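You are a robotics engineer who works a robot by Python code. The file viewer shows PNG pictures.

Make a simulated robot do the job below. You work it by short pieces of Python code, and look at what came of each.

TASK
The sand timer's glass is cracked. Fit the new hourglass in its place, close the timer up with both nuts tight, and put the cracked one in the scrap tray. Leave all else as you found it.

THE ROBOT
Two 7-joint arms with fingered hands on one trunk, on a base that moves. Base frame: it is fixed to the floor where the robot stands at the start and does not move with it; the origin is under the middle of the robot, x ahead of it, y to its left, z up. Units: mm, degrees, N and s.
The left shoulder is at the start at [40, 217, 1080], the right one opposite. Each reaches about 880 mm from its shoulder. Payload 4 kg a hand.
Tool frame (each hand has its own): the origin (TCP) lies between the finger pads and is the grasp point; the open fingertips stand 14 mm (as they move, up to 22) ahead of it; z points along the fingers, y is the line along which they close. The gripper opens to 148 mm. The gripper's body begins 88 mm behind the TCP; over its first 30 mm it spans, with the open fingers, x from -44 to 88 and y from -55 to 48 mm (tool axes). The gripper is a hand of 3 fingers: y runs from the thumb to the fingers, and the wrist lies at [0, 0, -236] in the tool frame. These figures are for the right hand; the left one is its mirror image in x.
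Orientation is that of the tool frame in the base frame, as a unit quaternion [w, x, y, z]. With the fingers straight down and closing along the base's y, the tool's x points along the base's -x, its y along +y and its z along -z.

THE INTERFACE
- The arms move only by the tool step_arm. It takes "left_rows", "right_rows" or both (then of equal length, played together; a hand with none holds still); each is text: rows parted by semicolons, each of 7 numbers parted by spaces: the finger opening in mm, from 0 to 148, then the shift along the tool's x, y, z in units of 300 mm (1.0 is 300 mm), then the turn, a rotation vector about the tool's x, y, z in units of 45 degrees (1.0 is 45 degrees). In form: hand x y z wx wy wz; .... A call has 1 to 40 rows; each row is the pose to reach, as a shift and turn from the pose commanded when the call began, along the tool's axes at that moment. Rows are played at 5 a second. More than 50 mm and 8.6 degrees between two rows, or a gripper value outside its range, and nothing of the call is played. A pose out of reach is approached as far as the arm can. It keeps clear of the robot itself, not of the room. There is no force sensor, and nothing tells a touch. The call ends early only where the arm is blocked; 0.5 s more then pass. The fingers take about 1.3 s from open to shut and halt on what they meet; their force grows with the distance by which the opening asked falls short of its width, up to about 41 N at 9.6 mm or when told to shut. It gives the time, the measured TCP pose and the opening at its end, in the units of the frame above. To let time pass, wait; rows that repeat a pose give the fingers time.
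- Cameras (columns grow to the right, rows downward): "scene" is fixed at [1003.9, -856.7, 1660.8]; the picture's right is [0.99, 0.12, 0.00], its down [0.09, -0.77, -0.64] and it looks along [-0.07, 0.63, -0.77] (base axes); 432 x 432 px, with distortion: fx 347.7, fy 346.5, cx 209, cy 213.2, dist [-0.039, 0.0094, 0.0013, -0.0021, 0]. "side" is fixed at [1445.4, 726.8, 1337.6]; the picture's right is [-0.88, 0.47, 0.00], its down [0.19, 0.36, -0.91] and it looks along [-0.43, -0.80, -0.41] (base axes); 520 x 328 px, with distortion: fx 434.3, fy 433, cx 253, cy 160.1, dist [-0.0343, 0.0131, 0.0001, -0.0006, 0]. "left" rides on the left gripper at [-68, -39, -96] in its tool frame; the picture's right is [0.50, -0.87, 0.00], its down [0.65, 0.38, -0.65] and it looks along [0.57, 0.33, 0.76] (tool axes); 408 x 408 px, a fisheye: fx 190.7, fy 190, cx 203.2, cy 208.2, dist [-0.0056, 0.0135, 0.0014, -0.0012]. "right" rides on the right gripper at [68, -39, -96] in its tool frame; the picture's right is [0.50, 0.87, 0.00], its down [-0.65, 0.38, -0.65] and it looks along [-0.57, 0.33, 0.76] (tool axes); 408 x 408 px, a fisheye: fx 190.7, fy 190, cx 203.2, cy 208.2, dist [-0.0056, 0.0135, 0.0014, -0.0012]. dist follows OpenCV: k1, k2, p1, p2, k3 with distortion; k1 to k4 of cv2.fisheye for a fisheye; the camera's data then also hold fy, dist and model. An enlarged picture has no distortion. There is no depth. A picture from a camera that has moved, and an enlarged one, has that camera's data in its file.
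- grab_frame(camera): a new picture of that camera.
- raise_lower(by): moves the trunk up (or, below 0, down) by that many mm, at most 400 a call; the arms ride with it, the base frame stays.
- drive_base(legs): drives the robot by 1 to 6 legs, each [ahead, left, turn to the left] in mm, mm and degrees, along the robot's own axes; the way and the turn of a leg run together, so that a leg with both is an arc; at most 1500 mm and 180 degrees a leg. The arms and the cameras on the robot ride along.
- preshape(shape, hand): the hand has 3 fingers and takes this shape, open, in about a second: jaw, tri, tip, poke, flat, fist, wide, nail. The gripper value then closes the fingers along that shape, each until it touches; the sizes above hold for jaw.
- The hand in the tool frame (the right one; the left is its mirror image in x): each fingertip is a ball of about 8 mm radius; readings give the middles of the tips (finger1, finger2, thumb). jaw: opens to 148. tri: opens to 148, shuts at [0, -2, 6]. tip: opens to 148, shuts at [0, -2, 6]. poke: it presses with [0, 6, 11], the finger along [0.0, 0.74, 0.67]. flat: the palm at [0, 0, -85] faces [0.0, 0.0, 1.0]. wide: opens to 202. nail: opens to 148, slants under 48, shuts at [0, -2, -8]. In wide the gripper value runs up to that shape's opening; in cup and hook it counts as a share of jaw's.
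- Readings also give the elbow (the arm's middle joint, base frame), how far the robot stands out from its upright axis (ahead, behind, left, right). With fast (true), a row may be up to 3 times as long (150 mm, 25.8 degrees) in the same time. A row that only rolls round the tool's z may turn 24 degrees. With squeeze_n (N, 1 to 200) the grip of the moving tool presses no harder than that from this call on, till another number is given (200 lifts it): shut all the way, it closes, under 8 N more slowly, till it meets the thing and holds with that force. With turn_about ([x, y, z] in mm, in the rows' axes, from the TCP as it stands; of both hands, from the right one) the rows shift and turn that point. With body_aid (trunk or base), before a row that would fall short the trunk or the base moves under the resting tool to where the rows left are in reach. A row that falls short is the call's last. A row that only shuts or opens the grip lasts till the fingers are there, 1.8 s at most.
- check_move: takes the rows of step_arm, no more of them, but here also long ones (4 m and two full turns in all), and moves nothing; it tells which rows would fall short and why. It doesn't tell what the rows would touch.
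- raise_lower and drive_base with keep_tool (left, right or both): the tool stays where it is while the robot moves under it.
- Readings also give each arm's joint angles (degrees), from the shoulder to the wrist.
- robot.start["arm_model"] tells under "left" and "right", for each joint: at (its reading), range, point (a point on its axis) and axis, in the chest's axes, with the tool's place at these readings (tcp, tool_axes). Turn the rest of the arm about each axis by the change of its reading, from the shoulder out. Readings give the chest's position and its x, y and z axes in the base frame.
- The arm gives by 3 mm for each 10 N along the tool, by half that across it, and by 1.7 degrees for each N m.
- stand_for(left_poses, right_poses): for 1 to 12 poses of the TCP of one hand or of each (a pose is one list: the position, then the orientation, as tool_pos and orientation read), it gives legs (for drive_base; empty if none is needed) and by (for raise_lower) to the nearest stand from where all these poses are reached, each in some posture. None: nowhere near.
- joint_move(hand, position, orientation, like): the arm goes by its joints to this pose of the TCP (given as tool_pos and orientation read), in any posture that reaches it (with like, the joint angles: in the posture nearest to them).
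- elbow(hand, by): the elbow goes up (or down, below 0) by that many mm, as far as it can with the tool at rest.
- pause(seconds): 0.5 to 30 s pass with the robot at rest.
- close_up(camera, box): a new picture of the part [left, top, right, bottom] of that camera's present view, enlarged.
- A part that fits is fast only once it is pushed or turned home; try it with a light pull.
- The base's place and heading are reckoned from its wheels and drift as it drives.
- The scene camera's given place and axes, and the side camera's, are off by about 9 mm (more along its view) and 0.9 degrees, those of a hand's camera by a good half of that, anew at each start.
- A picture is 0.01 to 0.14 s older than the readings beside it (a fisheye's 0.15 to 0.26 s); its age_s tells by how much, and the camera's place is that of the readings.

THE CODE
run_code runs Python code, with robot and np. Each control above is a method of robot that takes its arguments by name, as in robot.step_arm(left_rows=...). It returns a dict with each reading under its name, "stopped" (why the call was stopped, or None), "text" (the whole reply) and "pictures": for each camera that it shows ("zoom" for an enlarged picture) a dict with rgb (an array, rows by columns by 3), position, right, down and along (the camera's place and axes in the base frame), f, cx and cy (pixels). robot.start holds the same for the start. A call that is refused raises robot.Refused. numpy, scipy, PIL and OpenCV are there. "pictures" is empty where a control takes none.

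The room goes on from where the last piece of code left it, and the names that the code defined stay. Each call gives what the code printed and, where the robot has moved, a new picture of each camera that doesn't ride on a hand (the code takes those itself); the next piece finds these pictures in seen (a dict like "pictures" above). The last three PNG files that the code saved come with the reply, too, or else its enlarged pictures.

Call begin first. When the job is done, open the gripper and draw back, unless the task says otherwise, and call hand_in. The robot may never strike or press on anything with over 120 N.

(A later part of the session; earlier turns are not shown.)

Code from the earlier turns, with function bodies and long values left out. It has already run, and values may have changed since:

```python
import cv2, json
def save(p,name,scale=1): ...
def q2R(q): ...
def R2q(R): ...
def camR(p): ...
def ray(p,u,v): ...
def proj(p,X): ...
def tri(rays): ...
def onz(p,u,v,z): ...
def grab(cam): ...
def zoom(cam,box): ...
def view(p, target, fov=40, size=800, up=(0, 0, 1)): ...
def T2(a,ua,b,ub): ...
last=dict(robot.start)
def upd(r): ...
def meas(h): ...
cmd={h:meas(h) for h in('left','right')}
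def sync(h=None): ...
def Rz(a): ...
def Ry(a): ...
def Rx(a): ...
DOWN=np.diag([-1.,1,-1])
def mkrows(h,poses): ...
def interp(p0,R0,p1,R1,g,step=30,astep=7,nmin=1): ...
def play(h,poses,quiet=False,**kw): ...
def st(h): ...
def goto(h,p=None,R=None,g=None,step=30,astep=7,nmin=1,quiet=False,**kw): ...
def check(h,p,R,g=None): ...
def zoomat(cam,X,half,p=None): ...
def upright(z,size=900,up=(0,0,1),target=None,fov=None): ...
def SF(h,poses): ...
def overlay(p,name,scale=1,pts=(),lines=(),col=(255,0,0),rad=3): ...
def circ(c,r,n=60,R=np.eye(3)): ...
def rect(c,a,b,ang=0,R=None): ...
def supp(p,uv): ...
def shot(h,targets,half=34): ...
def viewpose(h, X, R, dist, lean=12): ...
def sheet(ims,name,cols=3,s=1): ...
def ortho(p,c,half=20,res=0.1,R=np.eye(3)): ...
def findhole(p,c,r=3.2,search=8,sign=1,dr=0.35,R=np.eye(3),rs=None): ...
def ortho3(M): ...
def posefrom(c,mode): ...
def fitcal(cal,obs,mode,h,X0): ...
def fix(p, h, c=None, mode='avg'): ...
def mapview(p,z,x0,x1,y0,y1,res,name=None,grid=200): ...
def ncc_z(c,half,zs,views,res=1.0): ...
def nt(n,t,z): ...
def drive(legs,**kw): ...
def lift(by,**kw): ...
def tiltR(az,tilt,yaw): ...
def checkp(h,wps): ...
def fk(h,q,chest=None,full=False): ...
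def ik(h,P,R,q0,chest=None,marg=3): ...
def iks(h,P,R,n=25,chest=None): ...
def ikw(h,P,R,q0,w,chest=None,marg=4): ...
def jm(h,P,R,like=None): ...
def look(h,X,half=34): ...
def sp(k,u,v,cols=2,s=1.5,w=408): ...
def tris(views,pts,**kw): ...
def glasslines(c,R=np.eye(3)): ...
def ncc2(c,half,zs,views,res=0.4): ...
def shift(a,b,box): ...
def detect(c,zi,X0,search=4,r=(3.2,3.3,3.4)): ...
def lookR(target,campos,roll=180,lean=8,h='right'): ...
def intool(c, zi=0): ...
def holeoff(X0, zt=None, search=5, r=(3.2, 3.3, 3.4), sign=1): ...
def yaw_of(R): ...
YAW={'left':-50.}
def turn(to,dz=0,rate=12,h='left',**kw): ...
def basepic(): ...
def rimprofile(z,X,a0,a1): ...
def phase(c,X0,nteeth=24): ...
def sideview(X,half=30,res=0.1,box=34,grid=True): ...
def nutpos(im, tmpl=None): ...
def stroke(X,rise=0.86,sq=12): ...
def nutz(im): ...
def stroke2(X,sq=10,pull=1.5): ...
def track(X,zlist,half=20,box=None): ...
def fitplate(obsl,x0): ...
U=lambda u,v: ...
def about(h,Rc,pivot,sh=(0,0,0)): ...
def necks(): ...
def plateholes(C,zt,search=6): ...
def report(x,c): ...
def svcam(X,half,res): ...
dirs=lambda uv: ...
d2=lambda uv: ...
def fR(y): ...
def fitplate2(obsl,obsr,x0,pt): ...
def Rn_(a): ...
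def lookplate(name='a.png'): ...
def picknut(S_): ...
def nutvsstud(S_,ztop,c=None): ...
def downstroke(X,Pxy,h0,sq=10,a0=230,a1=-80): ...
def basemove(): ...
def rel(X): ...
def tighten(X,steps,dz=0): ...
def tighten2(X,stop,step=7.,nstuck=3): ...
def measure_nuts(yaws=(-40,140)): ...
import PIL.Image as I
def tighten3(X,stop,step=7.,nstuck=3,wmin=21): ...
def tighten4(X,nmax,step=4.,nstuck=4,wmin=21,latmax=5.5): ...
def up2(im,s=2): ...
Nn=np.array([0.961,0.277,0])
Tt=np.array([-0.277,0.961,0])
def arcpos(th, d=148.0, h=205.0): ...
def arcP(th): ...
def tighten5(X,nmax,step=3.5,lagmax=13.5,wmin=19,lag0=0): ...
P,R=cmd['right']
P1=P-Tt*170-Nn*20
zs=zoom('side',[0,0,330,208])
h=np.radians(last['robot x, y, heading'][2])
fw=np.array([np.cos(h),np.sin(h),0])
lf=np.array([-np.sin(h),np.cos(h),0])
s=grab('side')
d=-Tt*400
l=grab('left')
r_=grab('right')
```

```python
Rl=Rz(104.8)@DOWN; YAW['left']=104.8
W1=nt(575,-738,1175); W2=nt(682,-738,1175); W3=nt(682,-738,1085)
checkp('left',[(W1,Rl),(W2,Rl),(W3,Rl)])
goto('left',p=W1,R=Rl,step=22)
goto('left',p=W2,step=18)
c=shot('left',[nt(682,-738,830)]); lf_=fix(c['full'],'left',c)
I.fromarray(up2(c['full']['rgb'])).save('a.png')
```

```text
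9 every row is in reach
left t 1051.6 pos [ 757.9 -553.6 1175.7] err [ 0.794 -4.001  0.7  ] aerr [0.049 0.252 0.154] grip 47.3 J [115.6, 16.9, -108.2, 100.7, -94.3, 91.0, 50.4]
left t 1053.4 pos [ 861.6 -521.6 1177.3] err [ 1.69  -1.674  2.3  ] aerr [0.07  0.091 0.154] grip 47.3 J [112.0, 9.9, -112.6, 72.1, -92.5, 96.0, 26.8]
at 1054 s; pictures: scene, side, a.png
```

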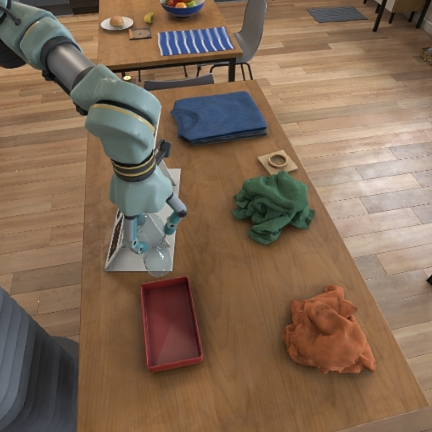

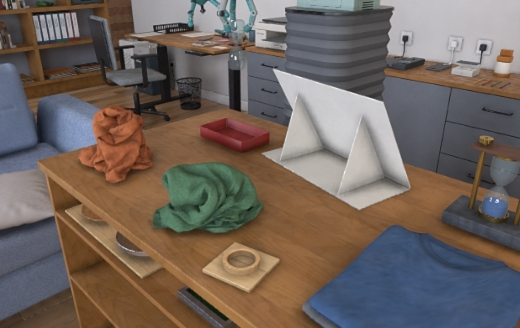

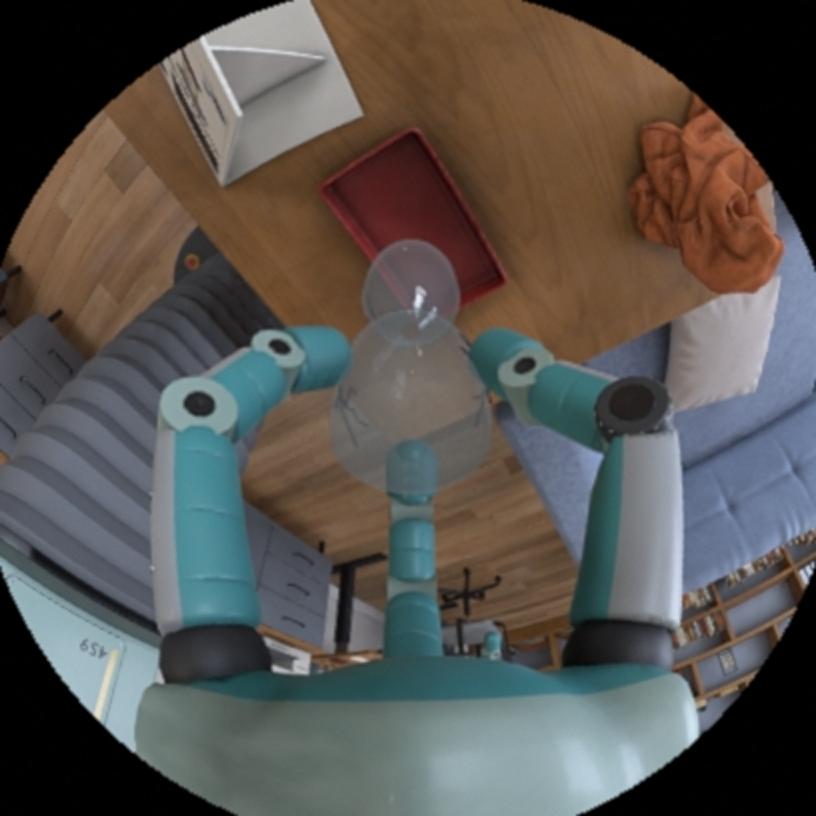

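```python
c1=shot('left',[nt(682,-738,830)]); z1=fix(zoom('left',[150,50,270,170]),'left',c1)
lift(-140)
st('left')
c2=shot('left',[nt(682,-738,830)]); z2=fix(zoom('left',[120,25,300,205]),'left',c2)
I.fromarray(up2(z1['rgb'])).save('a.png'); I.fromarray(up2(z2['rgb'])).save('b.png')
Rnt=np.stack([Nn,Tt,[0,0,1]],1)
o1,_=ortho(z1,nt(682,-738,832),150,0.5,R=Rnt); o2_,_=ortho(z2,nt(682,-738,832),150,0.5,R=Rnt)
I.fromarray(np.hstack([o1,o2_])).save('c.png')
```

```text
chest [328.3, -703.1, 1183.6]
left t 1056.6 pos [ 860.9 -521.7 1037.9] err [0. 0. 0.] aerr [0. 0. 0.] grip 46.5 J [112.3, 9.8, -113.2, 72.2, -91.9, 95.3, 27.0]
at 1057 s; pictures: scene, side, a.png, b.png, c.png
```

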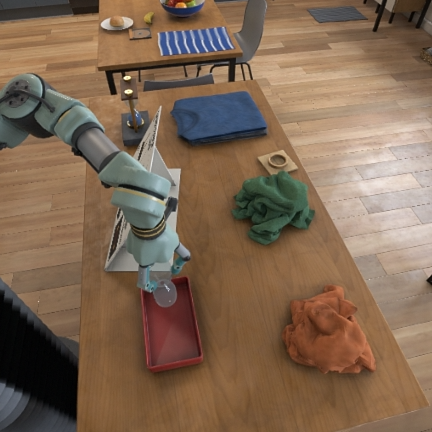

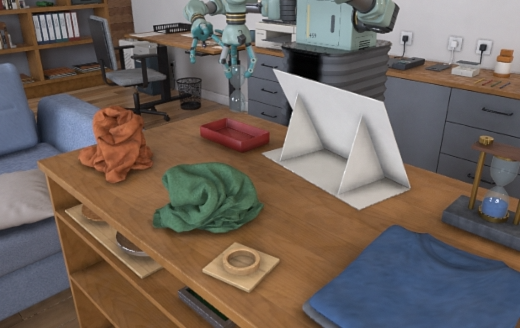

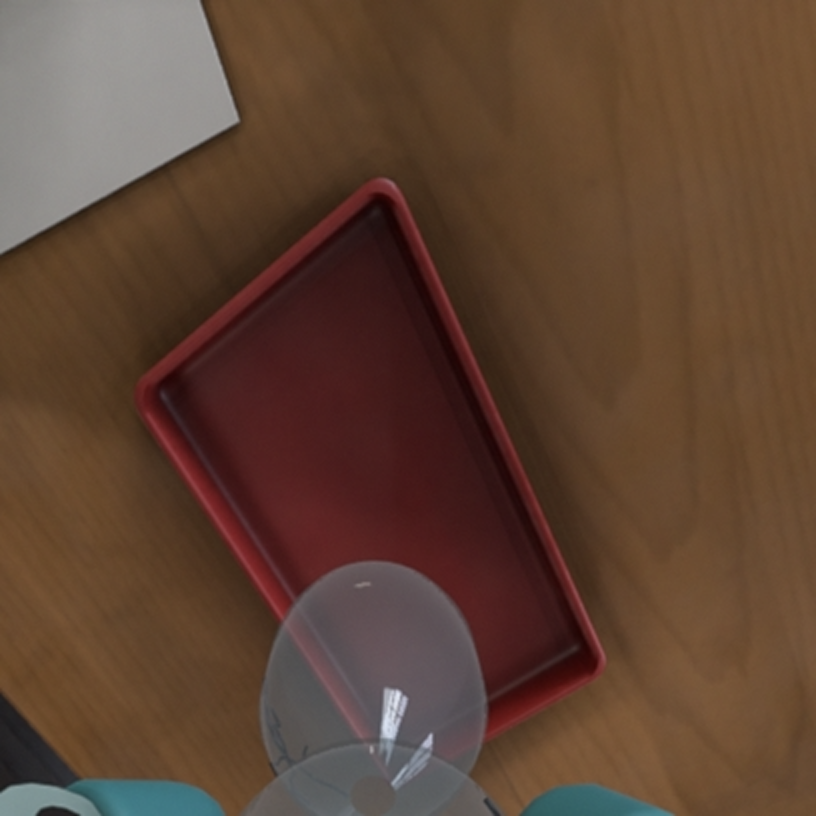

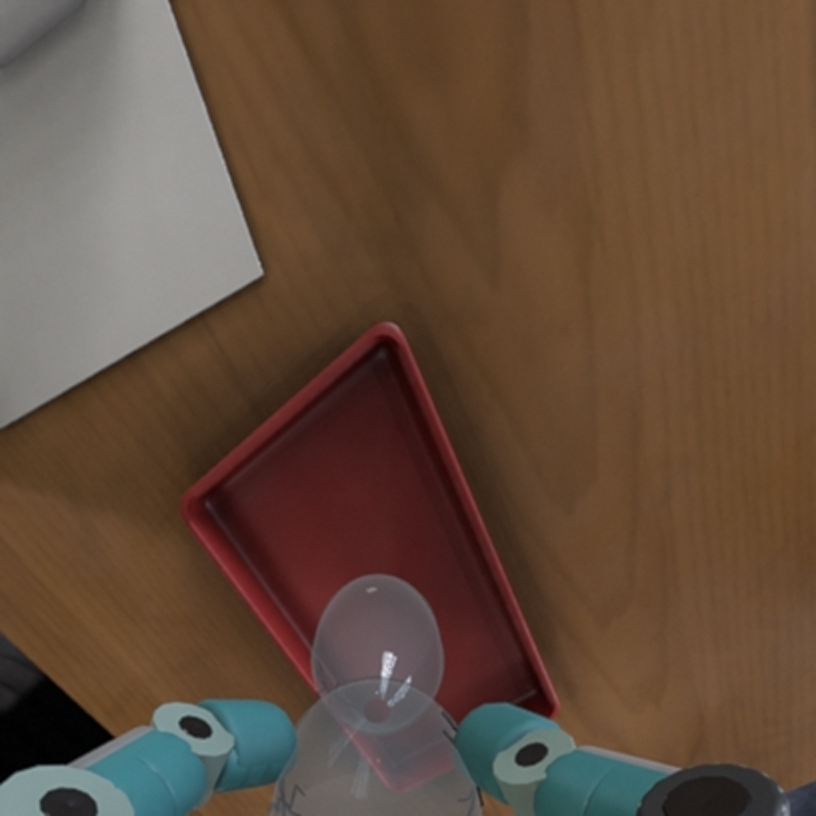

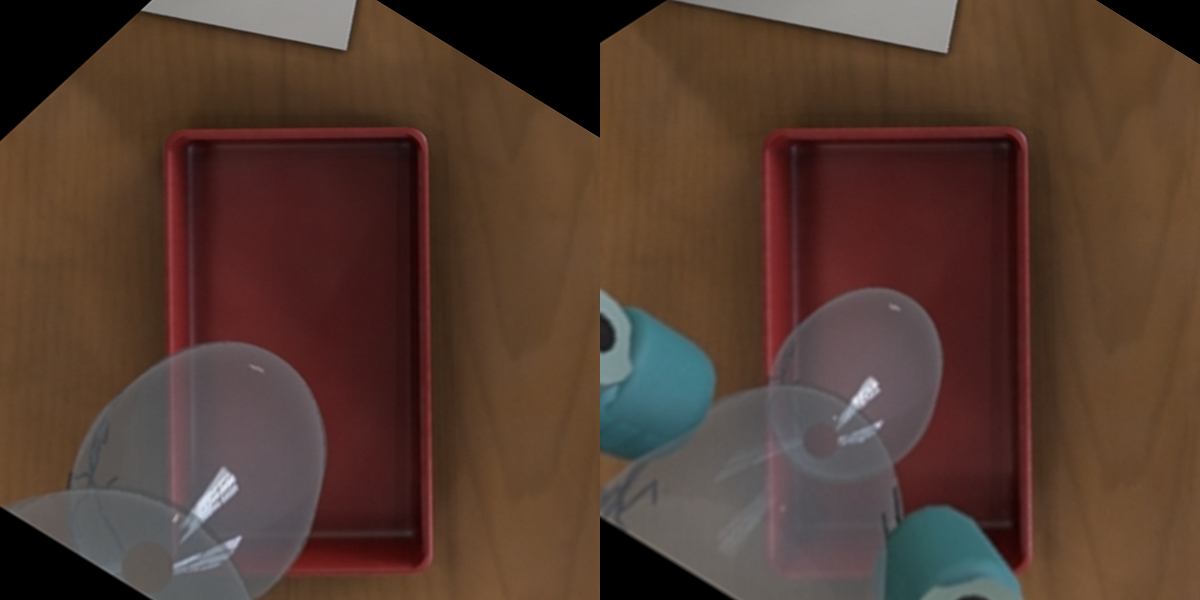

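```python
Pc=nt(681,-763,1037); Pc[:2]-=np.array([1.0,-1.7])
goto('left',p=Pc,R=Rl,step=12)
goto('left',p=[Pc[0],Pc[1],975],step=12)
print(last['left_elbow'], np.array(last['left_elbow'])@Nn, np.array(last['left_elbow'])@Tt)
goto('left',p=[Pc[0],Pc[1],941],step=6)
rp=grab('right'); u,v=proj(rp,np.array([Pc[0],Pc[1],870.]))[0]; print(u,v)
RB=[u-45,v-45,u+45,v+45]
zr=zoom('right',RB); I.fromarray(up2(zr['rgb'][::-1,::-1])).save('a.png')
l=grab('left'); I.fromarray(up2(l['rgb'])).save('b.png')
```

```text
left t 1058.2 pos [ 864.7 -542.1 1036.4] err [-0.182  0.423 -0.6  ] aerr [-0.07  -0.091  0.063] grip 46.5 J [111.6, 7.1, -112.7, 70.2, -91.6, 95.4, 27.8]
left t 1060.0 pos [ 863.8 -544.1  973.2] err [-1.082 -1.577 -1.8  ] aerr [-0.321 -0.042  0.063] grip 46.5 J [105.7, 7.6, -113.5, 72.5, -94.2, 89.2, 32.8]
[647.4, -374.0, 1272.1] 518.5534 -538.7438
left t 1061.8 pos [ 864.1 -544.5  939.4] err [-0.782 -1.977 -1.6  ] aerr [-0.321 -0.042  0.063] grip 46.5 J [102.4, 7.5, -114.1, 72.9, -95.8, 86.1, 35.0]
196.91314343398435 116.3400294230209
at 1062 s; pictures: scene, side, a.png, b.png
```

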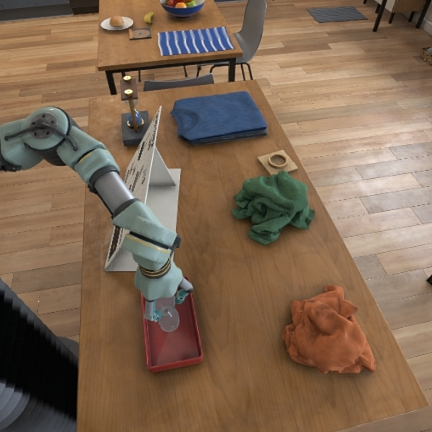

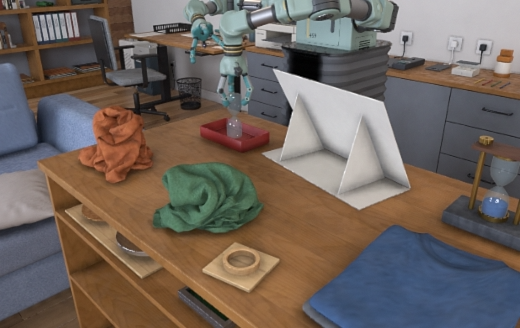

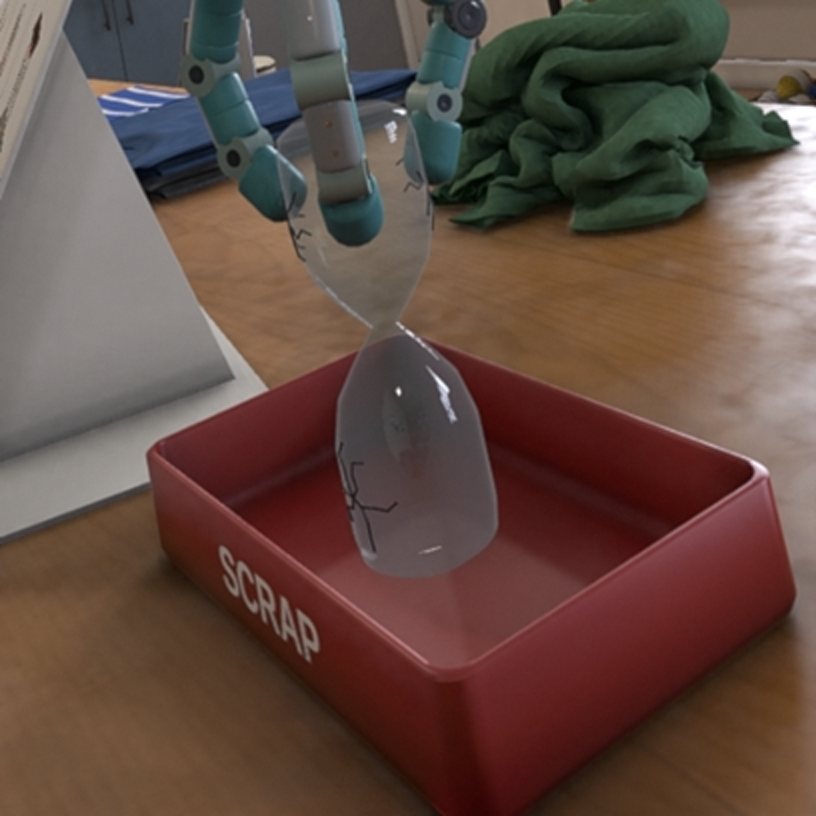

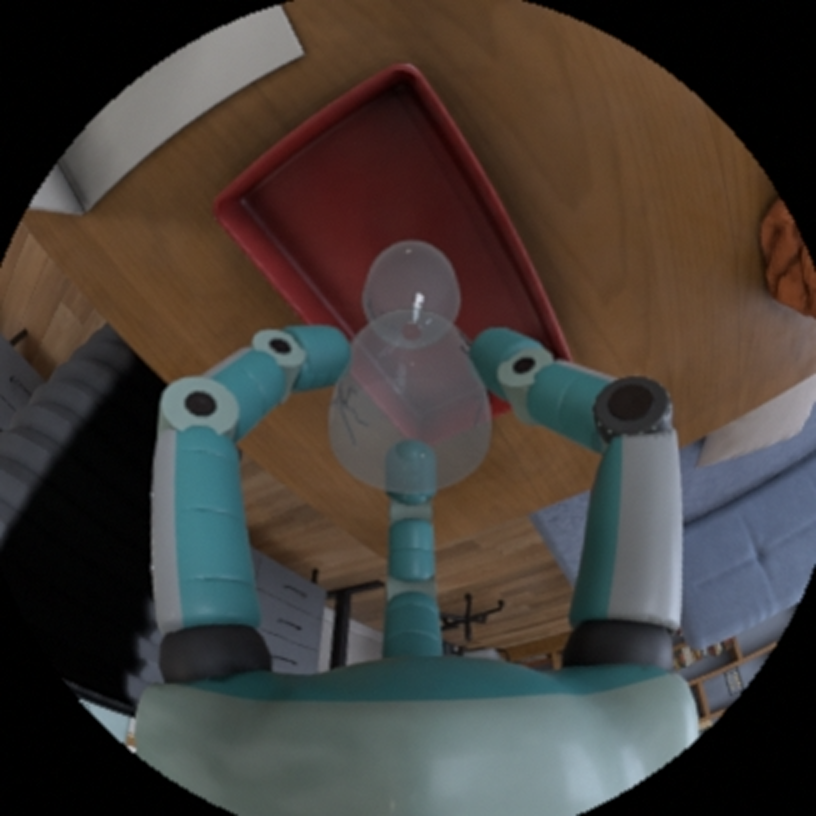

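```python
def gz():
    z=zoom('right',RB); im=z['rgb'][::-1,::-1]; return cv2.resize(cv2.cvtColor(np.ascontiguousarray(im),cv2.COLOR_RGB2GRAY),None,fx=4,fy=4,interpolation=cv2.INTER_CUBIC).astype(np.float32)
g0=gz()
def trk(g,box):
    x0,y0,x1,y1=[2*b for b in box]; r=cv2.matchTemplate(g[y0-60:y1+90,x0-50:x1+50],g0[y0:y1,x0:x1],cv2.TM_CCOEFF_NORMED); _,mx,_,(x,y)=cv2.minMaxLoc(r); return (x-50),(y-60),round(mx,2)
for zc in (939.5,938,936.5,935,933.5):
    goto('left',p=[Pc[0],Pc[1],zc],quiet=True); g=gz()
    print(zc,meas('left')[0],'crack',trk(g,(342,470,400,530)),'finger',trk(g,(320,170,385,250)),'tray',trk(g,(215,545,325,665)))
l=zoom('left',[160,100,250,190]); I.fromarray(up2(l['rgb'])).save('b.png')
```

```text
939.5 [ 864.9 -542.8  937.3] crack (0, 10, 0.99) finger (0, 11, 1.0) tray (0, 0, 1.0)
938 [ 863.2 -544.2  936.4] crack (4, 14, 0.98) finger (4, 15, 1.0) tray (0, 0, 1.0)
936.5 [ 864.7 -543.2  935.1] crack (4, 25, 0.98) finger (5, 25, 0.99) tray (0, 0, 1.0)
935 [ 863.4 -543.2  932.9] crack (5, 41, 0.94) finger (12, 41, 0.99) tray (0, 0, 1.0)
933.5 [ 863.1 -543.3  932.6] crack (7, 40, 0.94) finger (13, 40, 0.99) tray (0, 0, 1.0)
at 1065 s; pictures: scene, side, b.png
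```

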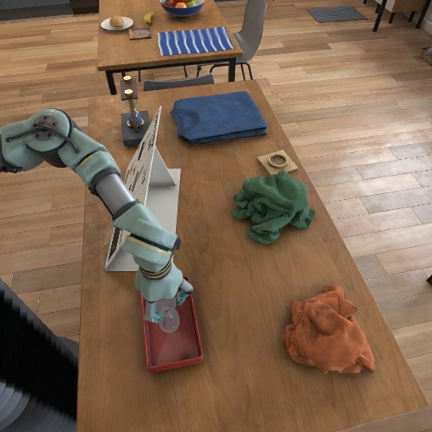

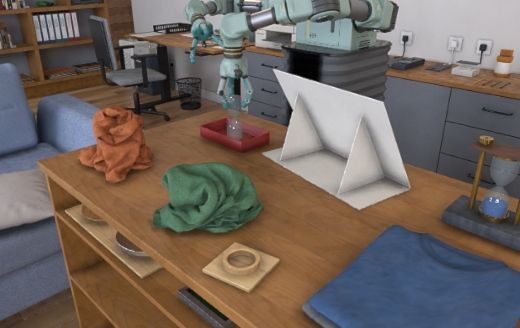

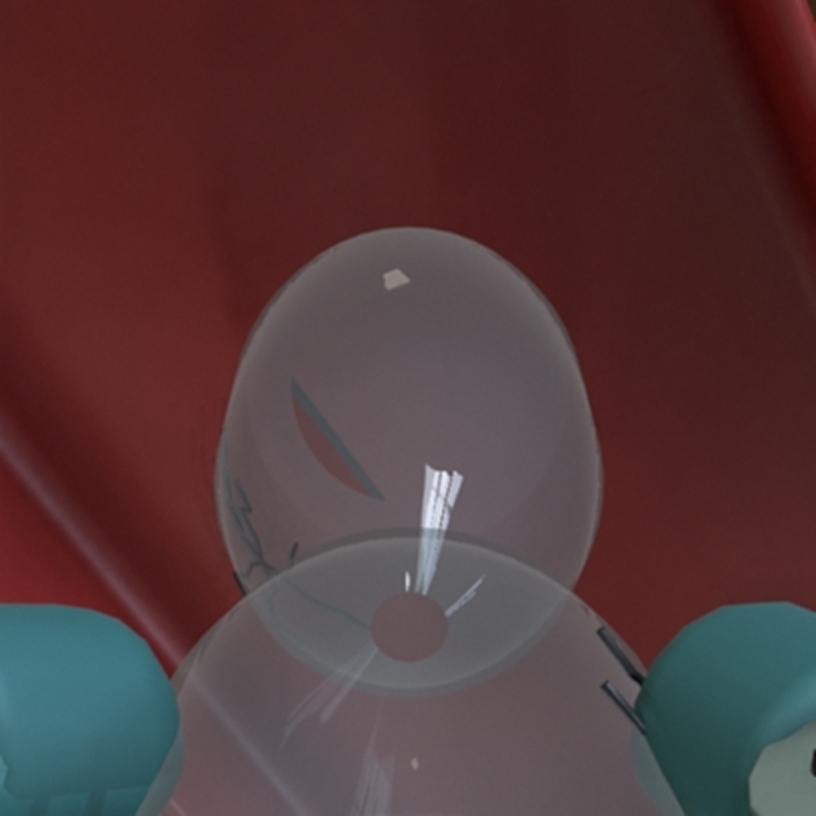

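```python
P,R=cmd['left']
play('left',[(P,R,g) for g in (44,47,50,52,54,56,58)])
robot.pause(seconds=0.5)
goto('left',g=80,nmin=4)
robot.pause(seconds=1)
l=zoom('left',[150,100,260,250]); I.fromarray(up2(l['rgb'])).save('b.png')
zr=zoom('right',RB); I.fromarray(up2(zr['rgb'][::-1,::-1])).save('a.png'); print(last['left_fingertips'])
```

```text
left t 1066.5 pos [ 864.7 -541.8  931.6] err [-0.182  0.723 -1.9  ] aerr [-0.321 -0.042  0.063] grip 58.1 J [101.5, 7.5, -114.3, 72.6, -96.2, 85.4, 35.3]
left t 1068.4 pos [ 864.7 -541.9  931.5] err [-0.182  0.623 -2.   ] aerr [-0.321 -0.042  0.063] grip 79.4 J [101.5, 7.5, -114.3, 72.6, -96.2, 85.4, 35.3]
[[-41.6, 24.1, 5.8], [41.6, 24.0, 5.9], [0.6, -47.6, 6.1]]
at 1069 s; pictures: scene, side, b.png, a.png
```

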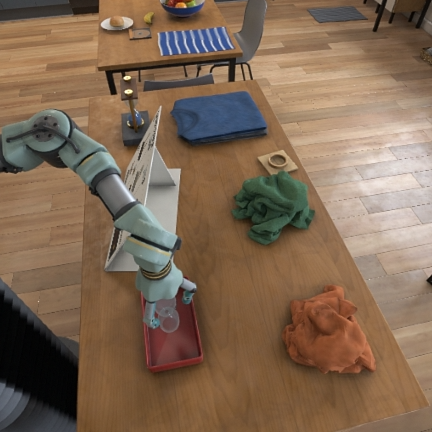

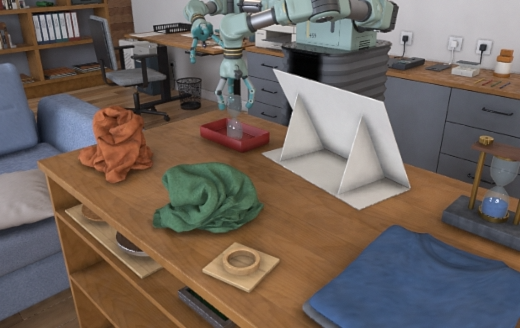

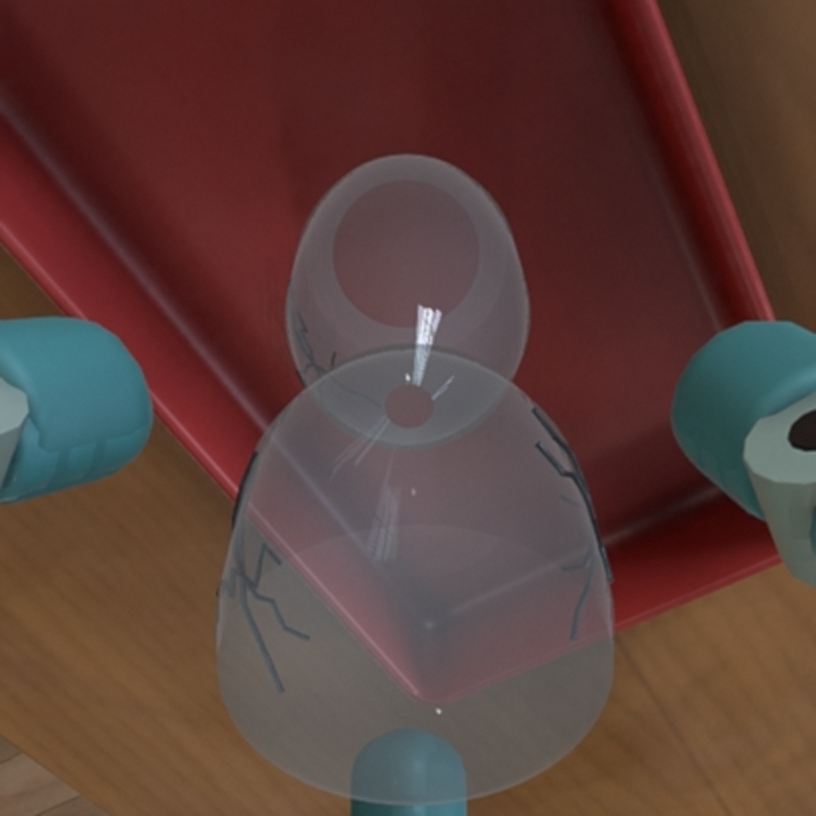

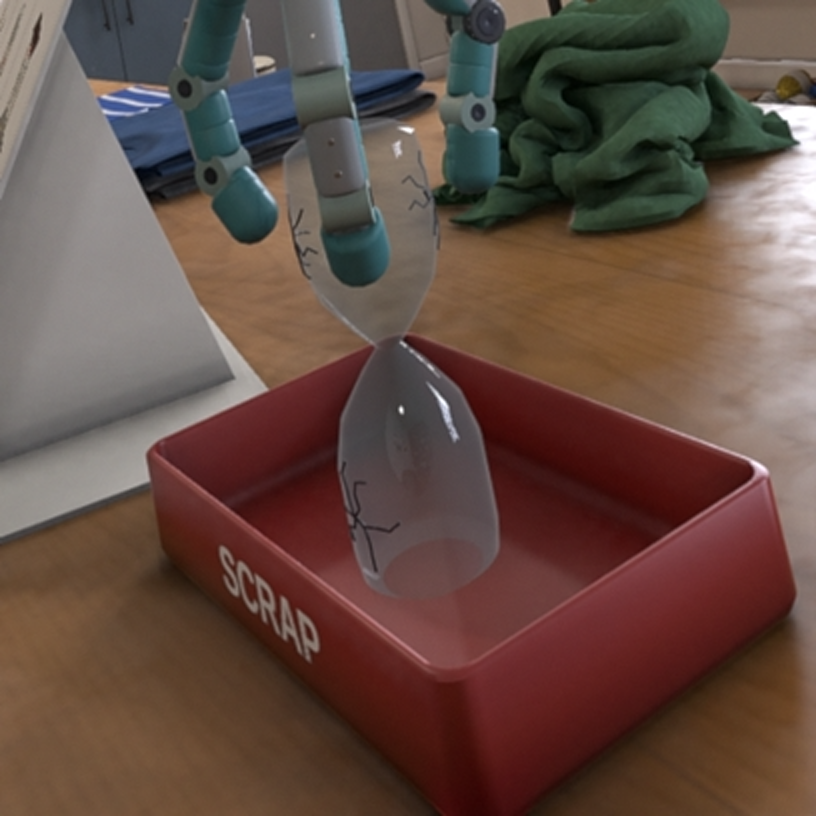

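```python
goto('left',p=[Pc[0],Pc[1],1030],g=85,step=12)
lift(130)
P,R=cmd['left']
goto('left',p=nt(560,-620,1170),R=Rl,step=25)
goto('left',p=nt(500,-400,1160),R=Rl,step=25,g=100)
c=shot('left',[nt(680,-370,930)]); f=fix(c['full'],'left',c)
# flatten the instruction sheet
A=nt(628,-160,803); B=nt(600,-570,803)
up_=np.array([755,39,1062.])-A
ex=(np.array([800,-360,1062.])-np.array([755,39,1062.])); ex/=np.linalg.norm(ex); ey=up_-ex*(up_@ex); ey/=np.linalg.norm(ey)
im,_=ortho(f,np.array([777,-160,1062.])-ey*140,240,0.5,R=np.stack([ex,ey,np.cross(ex,ey)],1)); I.fromarray(im).save('a.png')
zs=zoom('side',[420,120,520,250]); zt=zoom('side',[185,85,285,160])
I.fromarray(np.vstack([zs['rgb'],zt['rgb']])).save('b.png')
I.fromarray(up2(zoom('scene',[100,65,170,150])['rgb'])).save('c.png')
```

```text
left t 1071.7 pos [ 864.6 -542.6 1027.9] err [-0.282 -0.077 -2.1  ] aerr [-0.321 -0.042  0.063] grip 83.8 J [110.8, 7.2, -112.6, 70.4, -92.0, 94.7, 28.2]
chest [327.5, -703.0, 1312.7]
left t 1076.3 pos [ 711.  -442.  1170.2] err [ 1.029 -1.613  0.2  ] aerr [-0.342  0.119  0.063] grip 83.8 J [120.2, 34.8, -113.3, 112.6, -95.8, 91.2, 43.4]
left t 1078.9 pos [ 591.9 -244.3 1160.8] err [0.585 1.354 0.8  ] aerr [ 0.07   0.091 -0.419] grip 97.0 J [132.7, 70.7, -124.8, 120.9, -110.2, 107.6, 11.3]
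at 1079 s; pictures: scene, side, a.png, b.png, c.png
```

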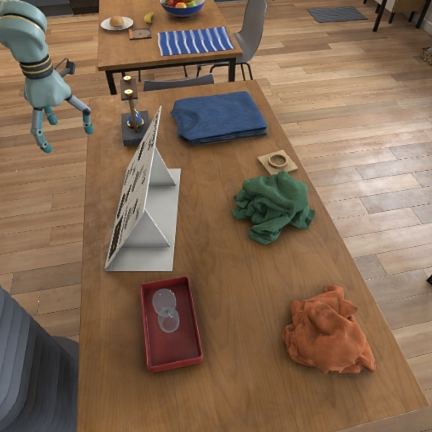

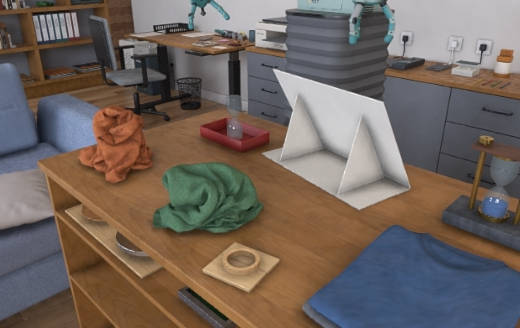

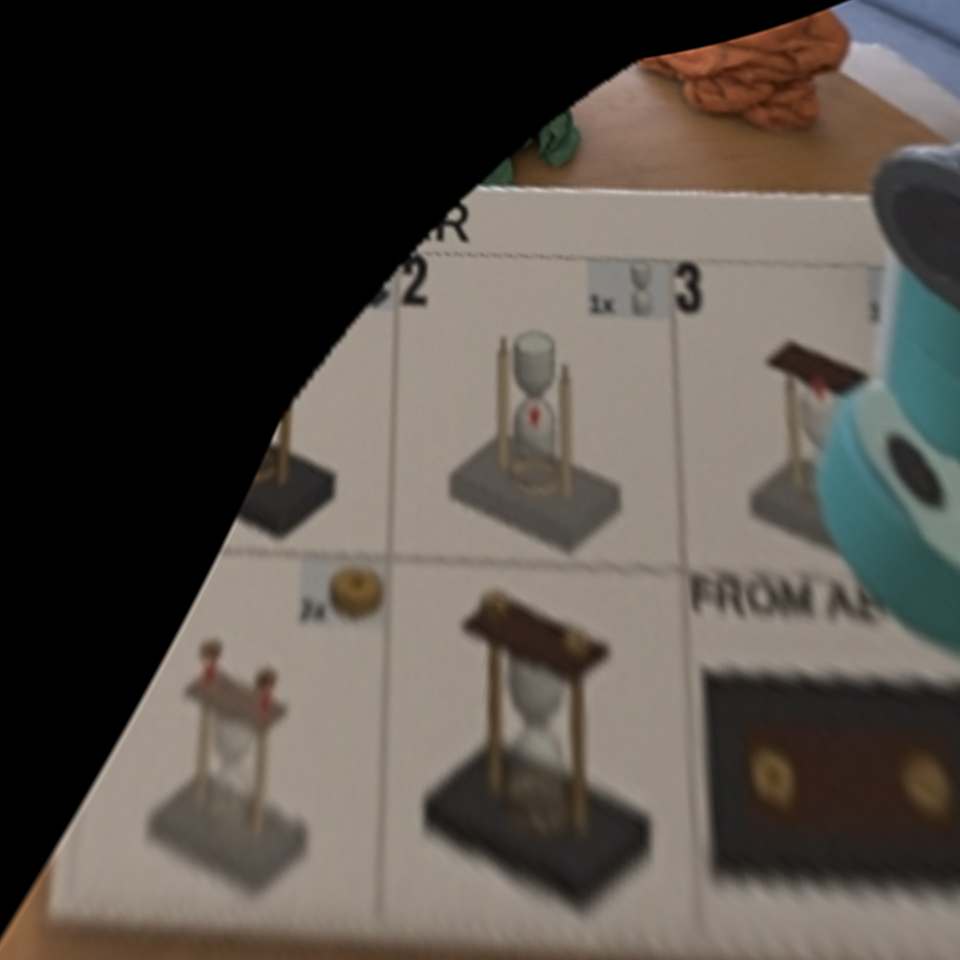

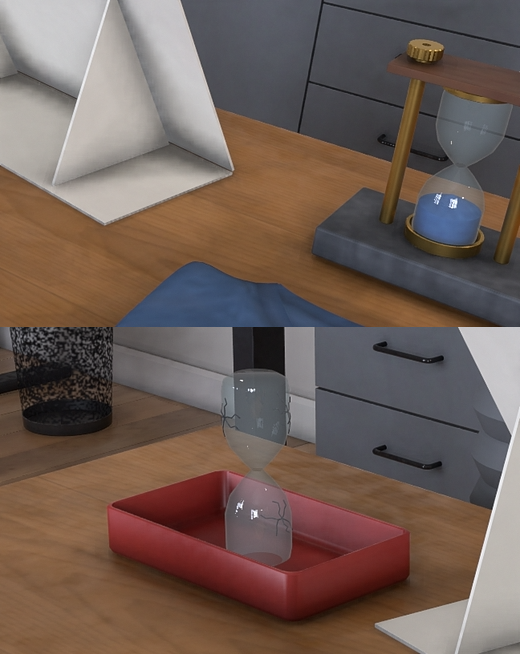

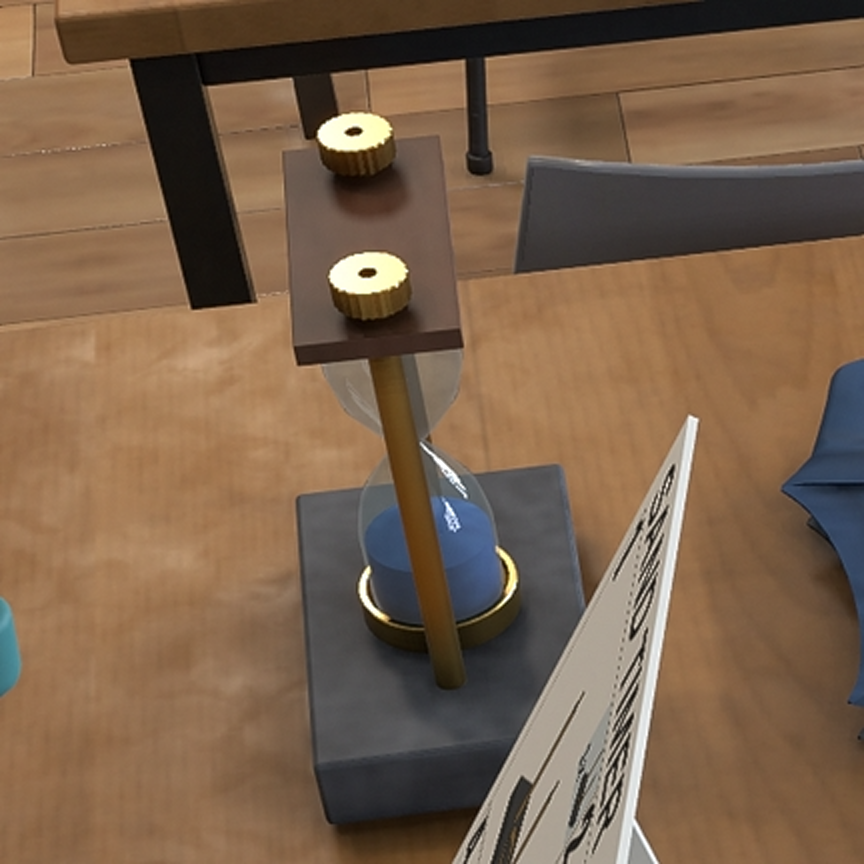

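```python
goto('left',g=148)
robot.pause(seconds=3)
s0=robot.start['pictures']; a=grab('scene'); b=grab('side')
I.fromarray(np.hstack([up2(s0['scene']['rgb']),up2(a['rgb'])])).save('a.png')
I.fromarray(np.vstack([up2(s0['side']['rgb']),up2(b['rgb'])])).save('b.png')
print(last['left_grip_width'],last['right_grip_width'])
```

```text
left t 1080.4 pos [ 591.9 -244.5 1161. ] err [0.585 1.154 1.   ] aerr [ 0.231  0.112 -0.419] grip 147.6 J [132.7, 70.6, -124.8, 121.0, -110.2, 107.7, 11.4]
147.6 146.6
at 1083 s; pictures: scene, side, a.png, b.png
```

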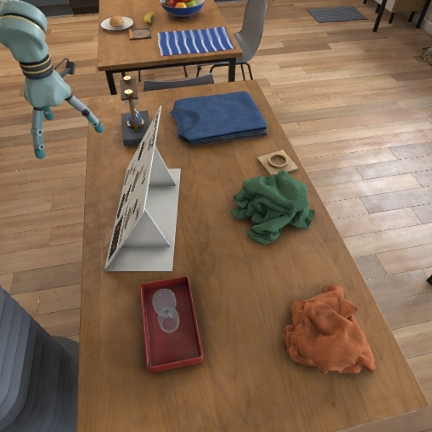

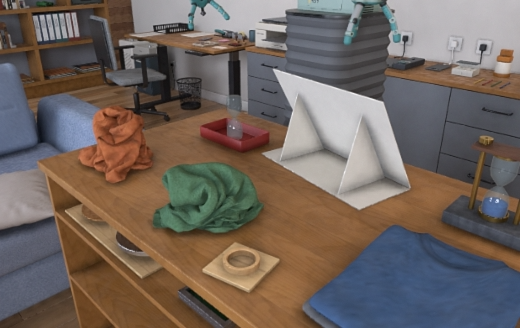

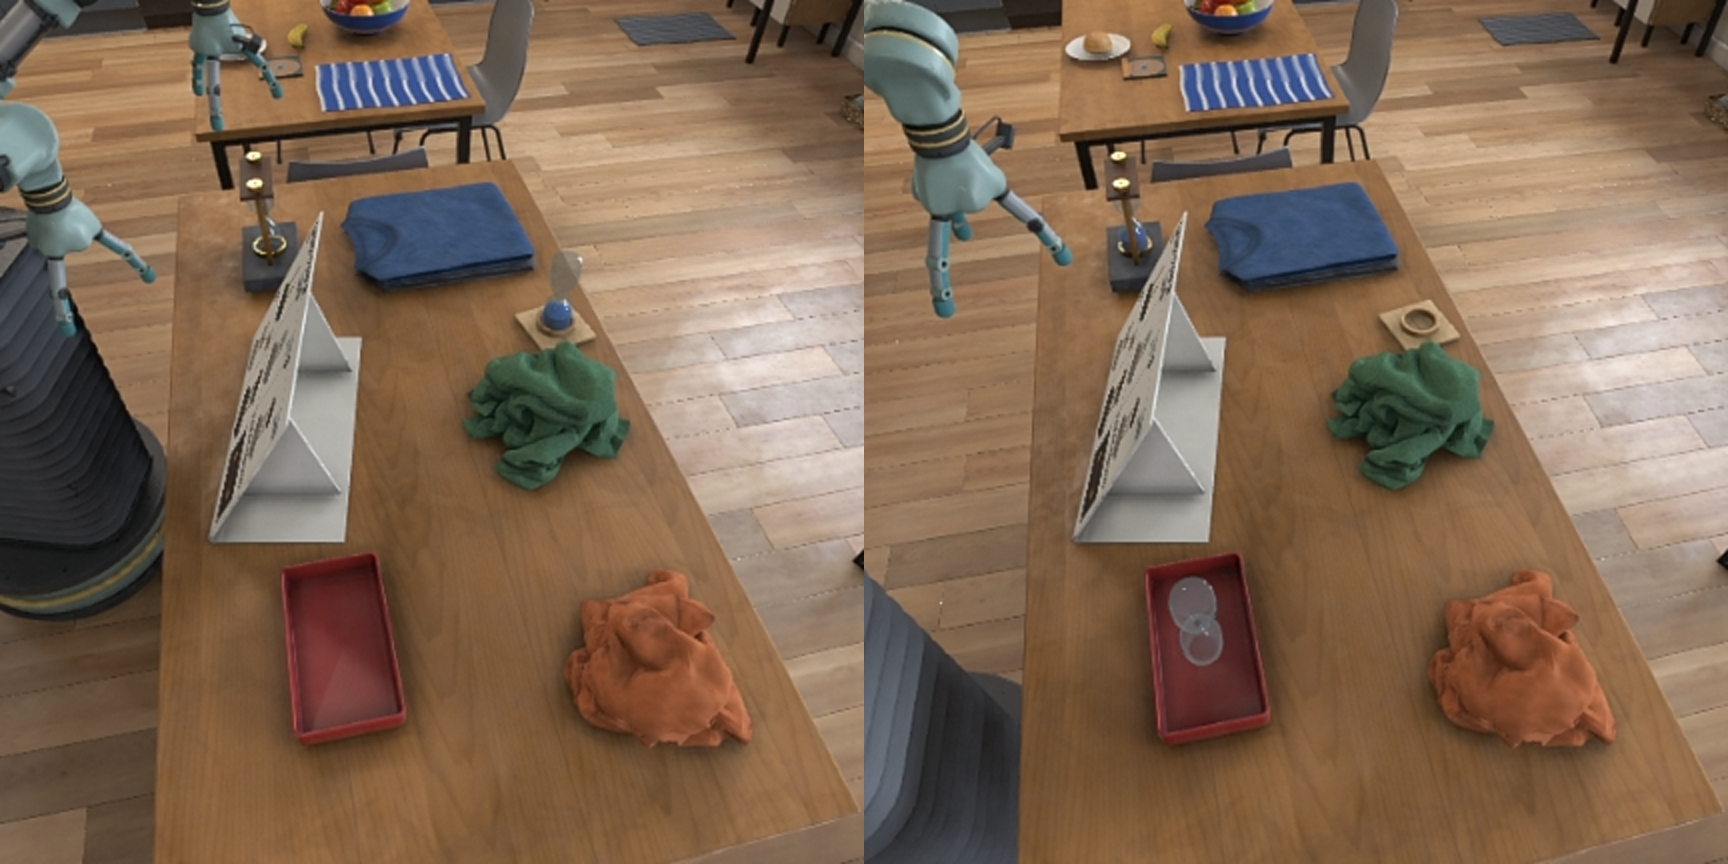

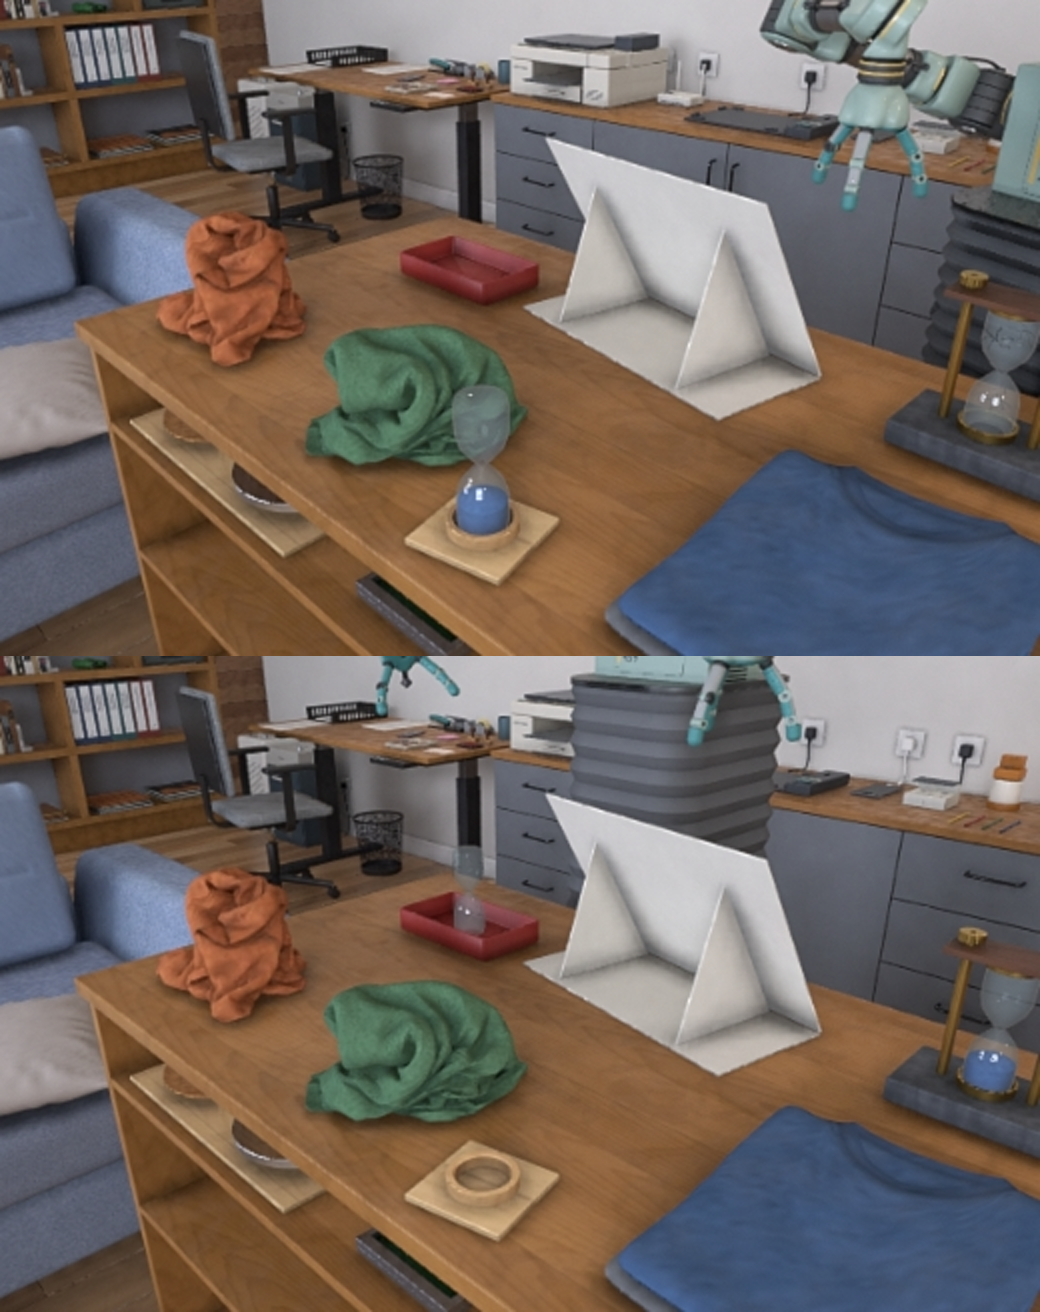

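Request:
hand_in()

```text
Handed in.
```

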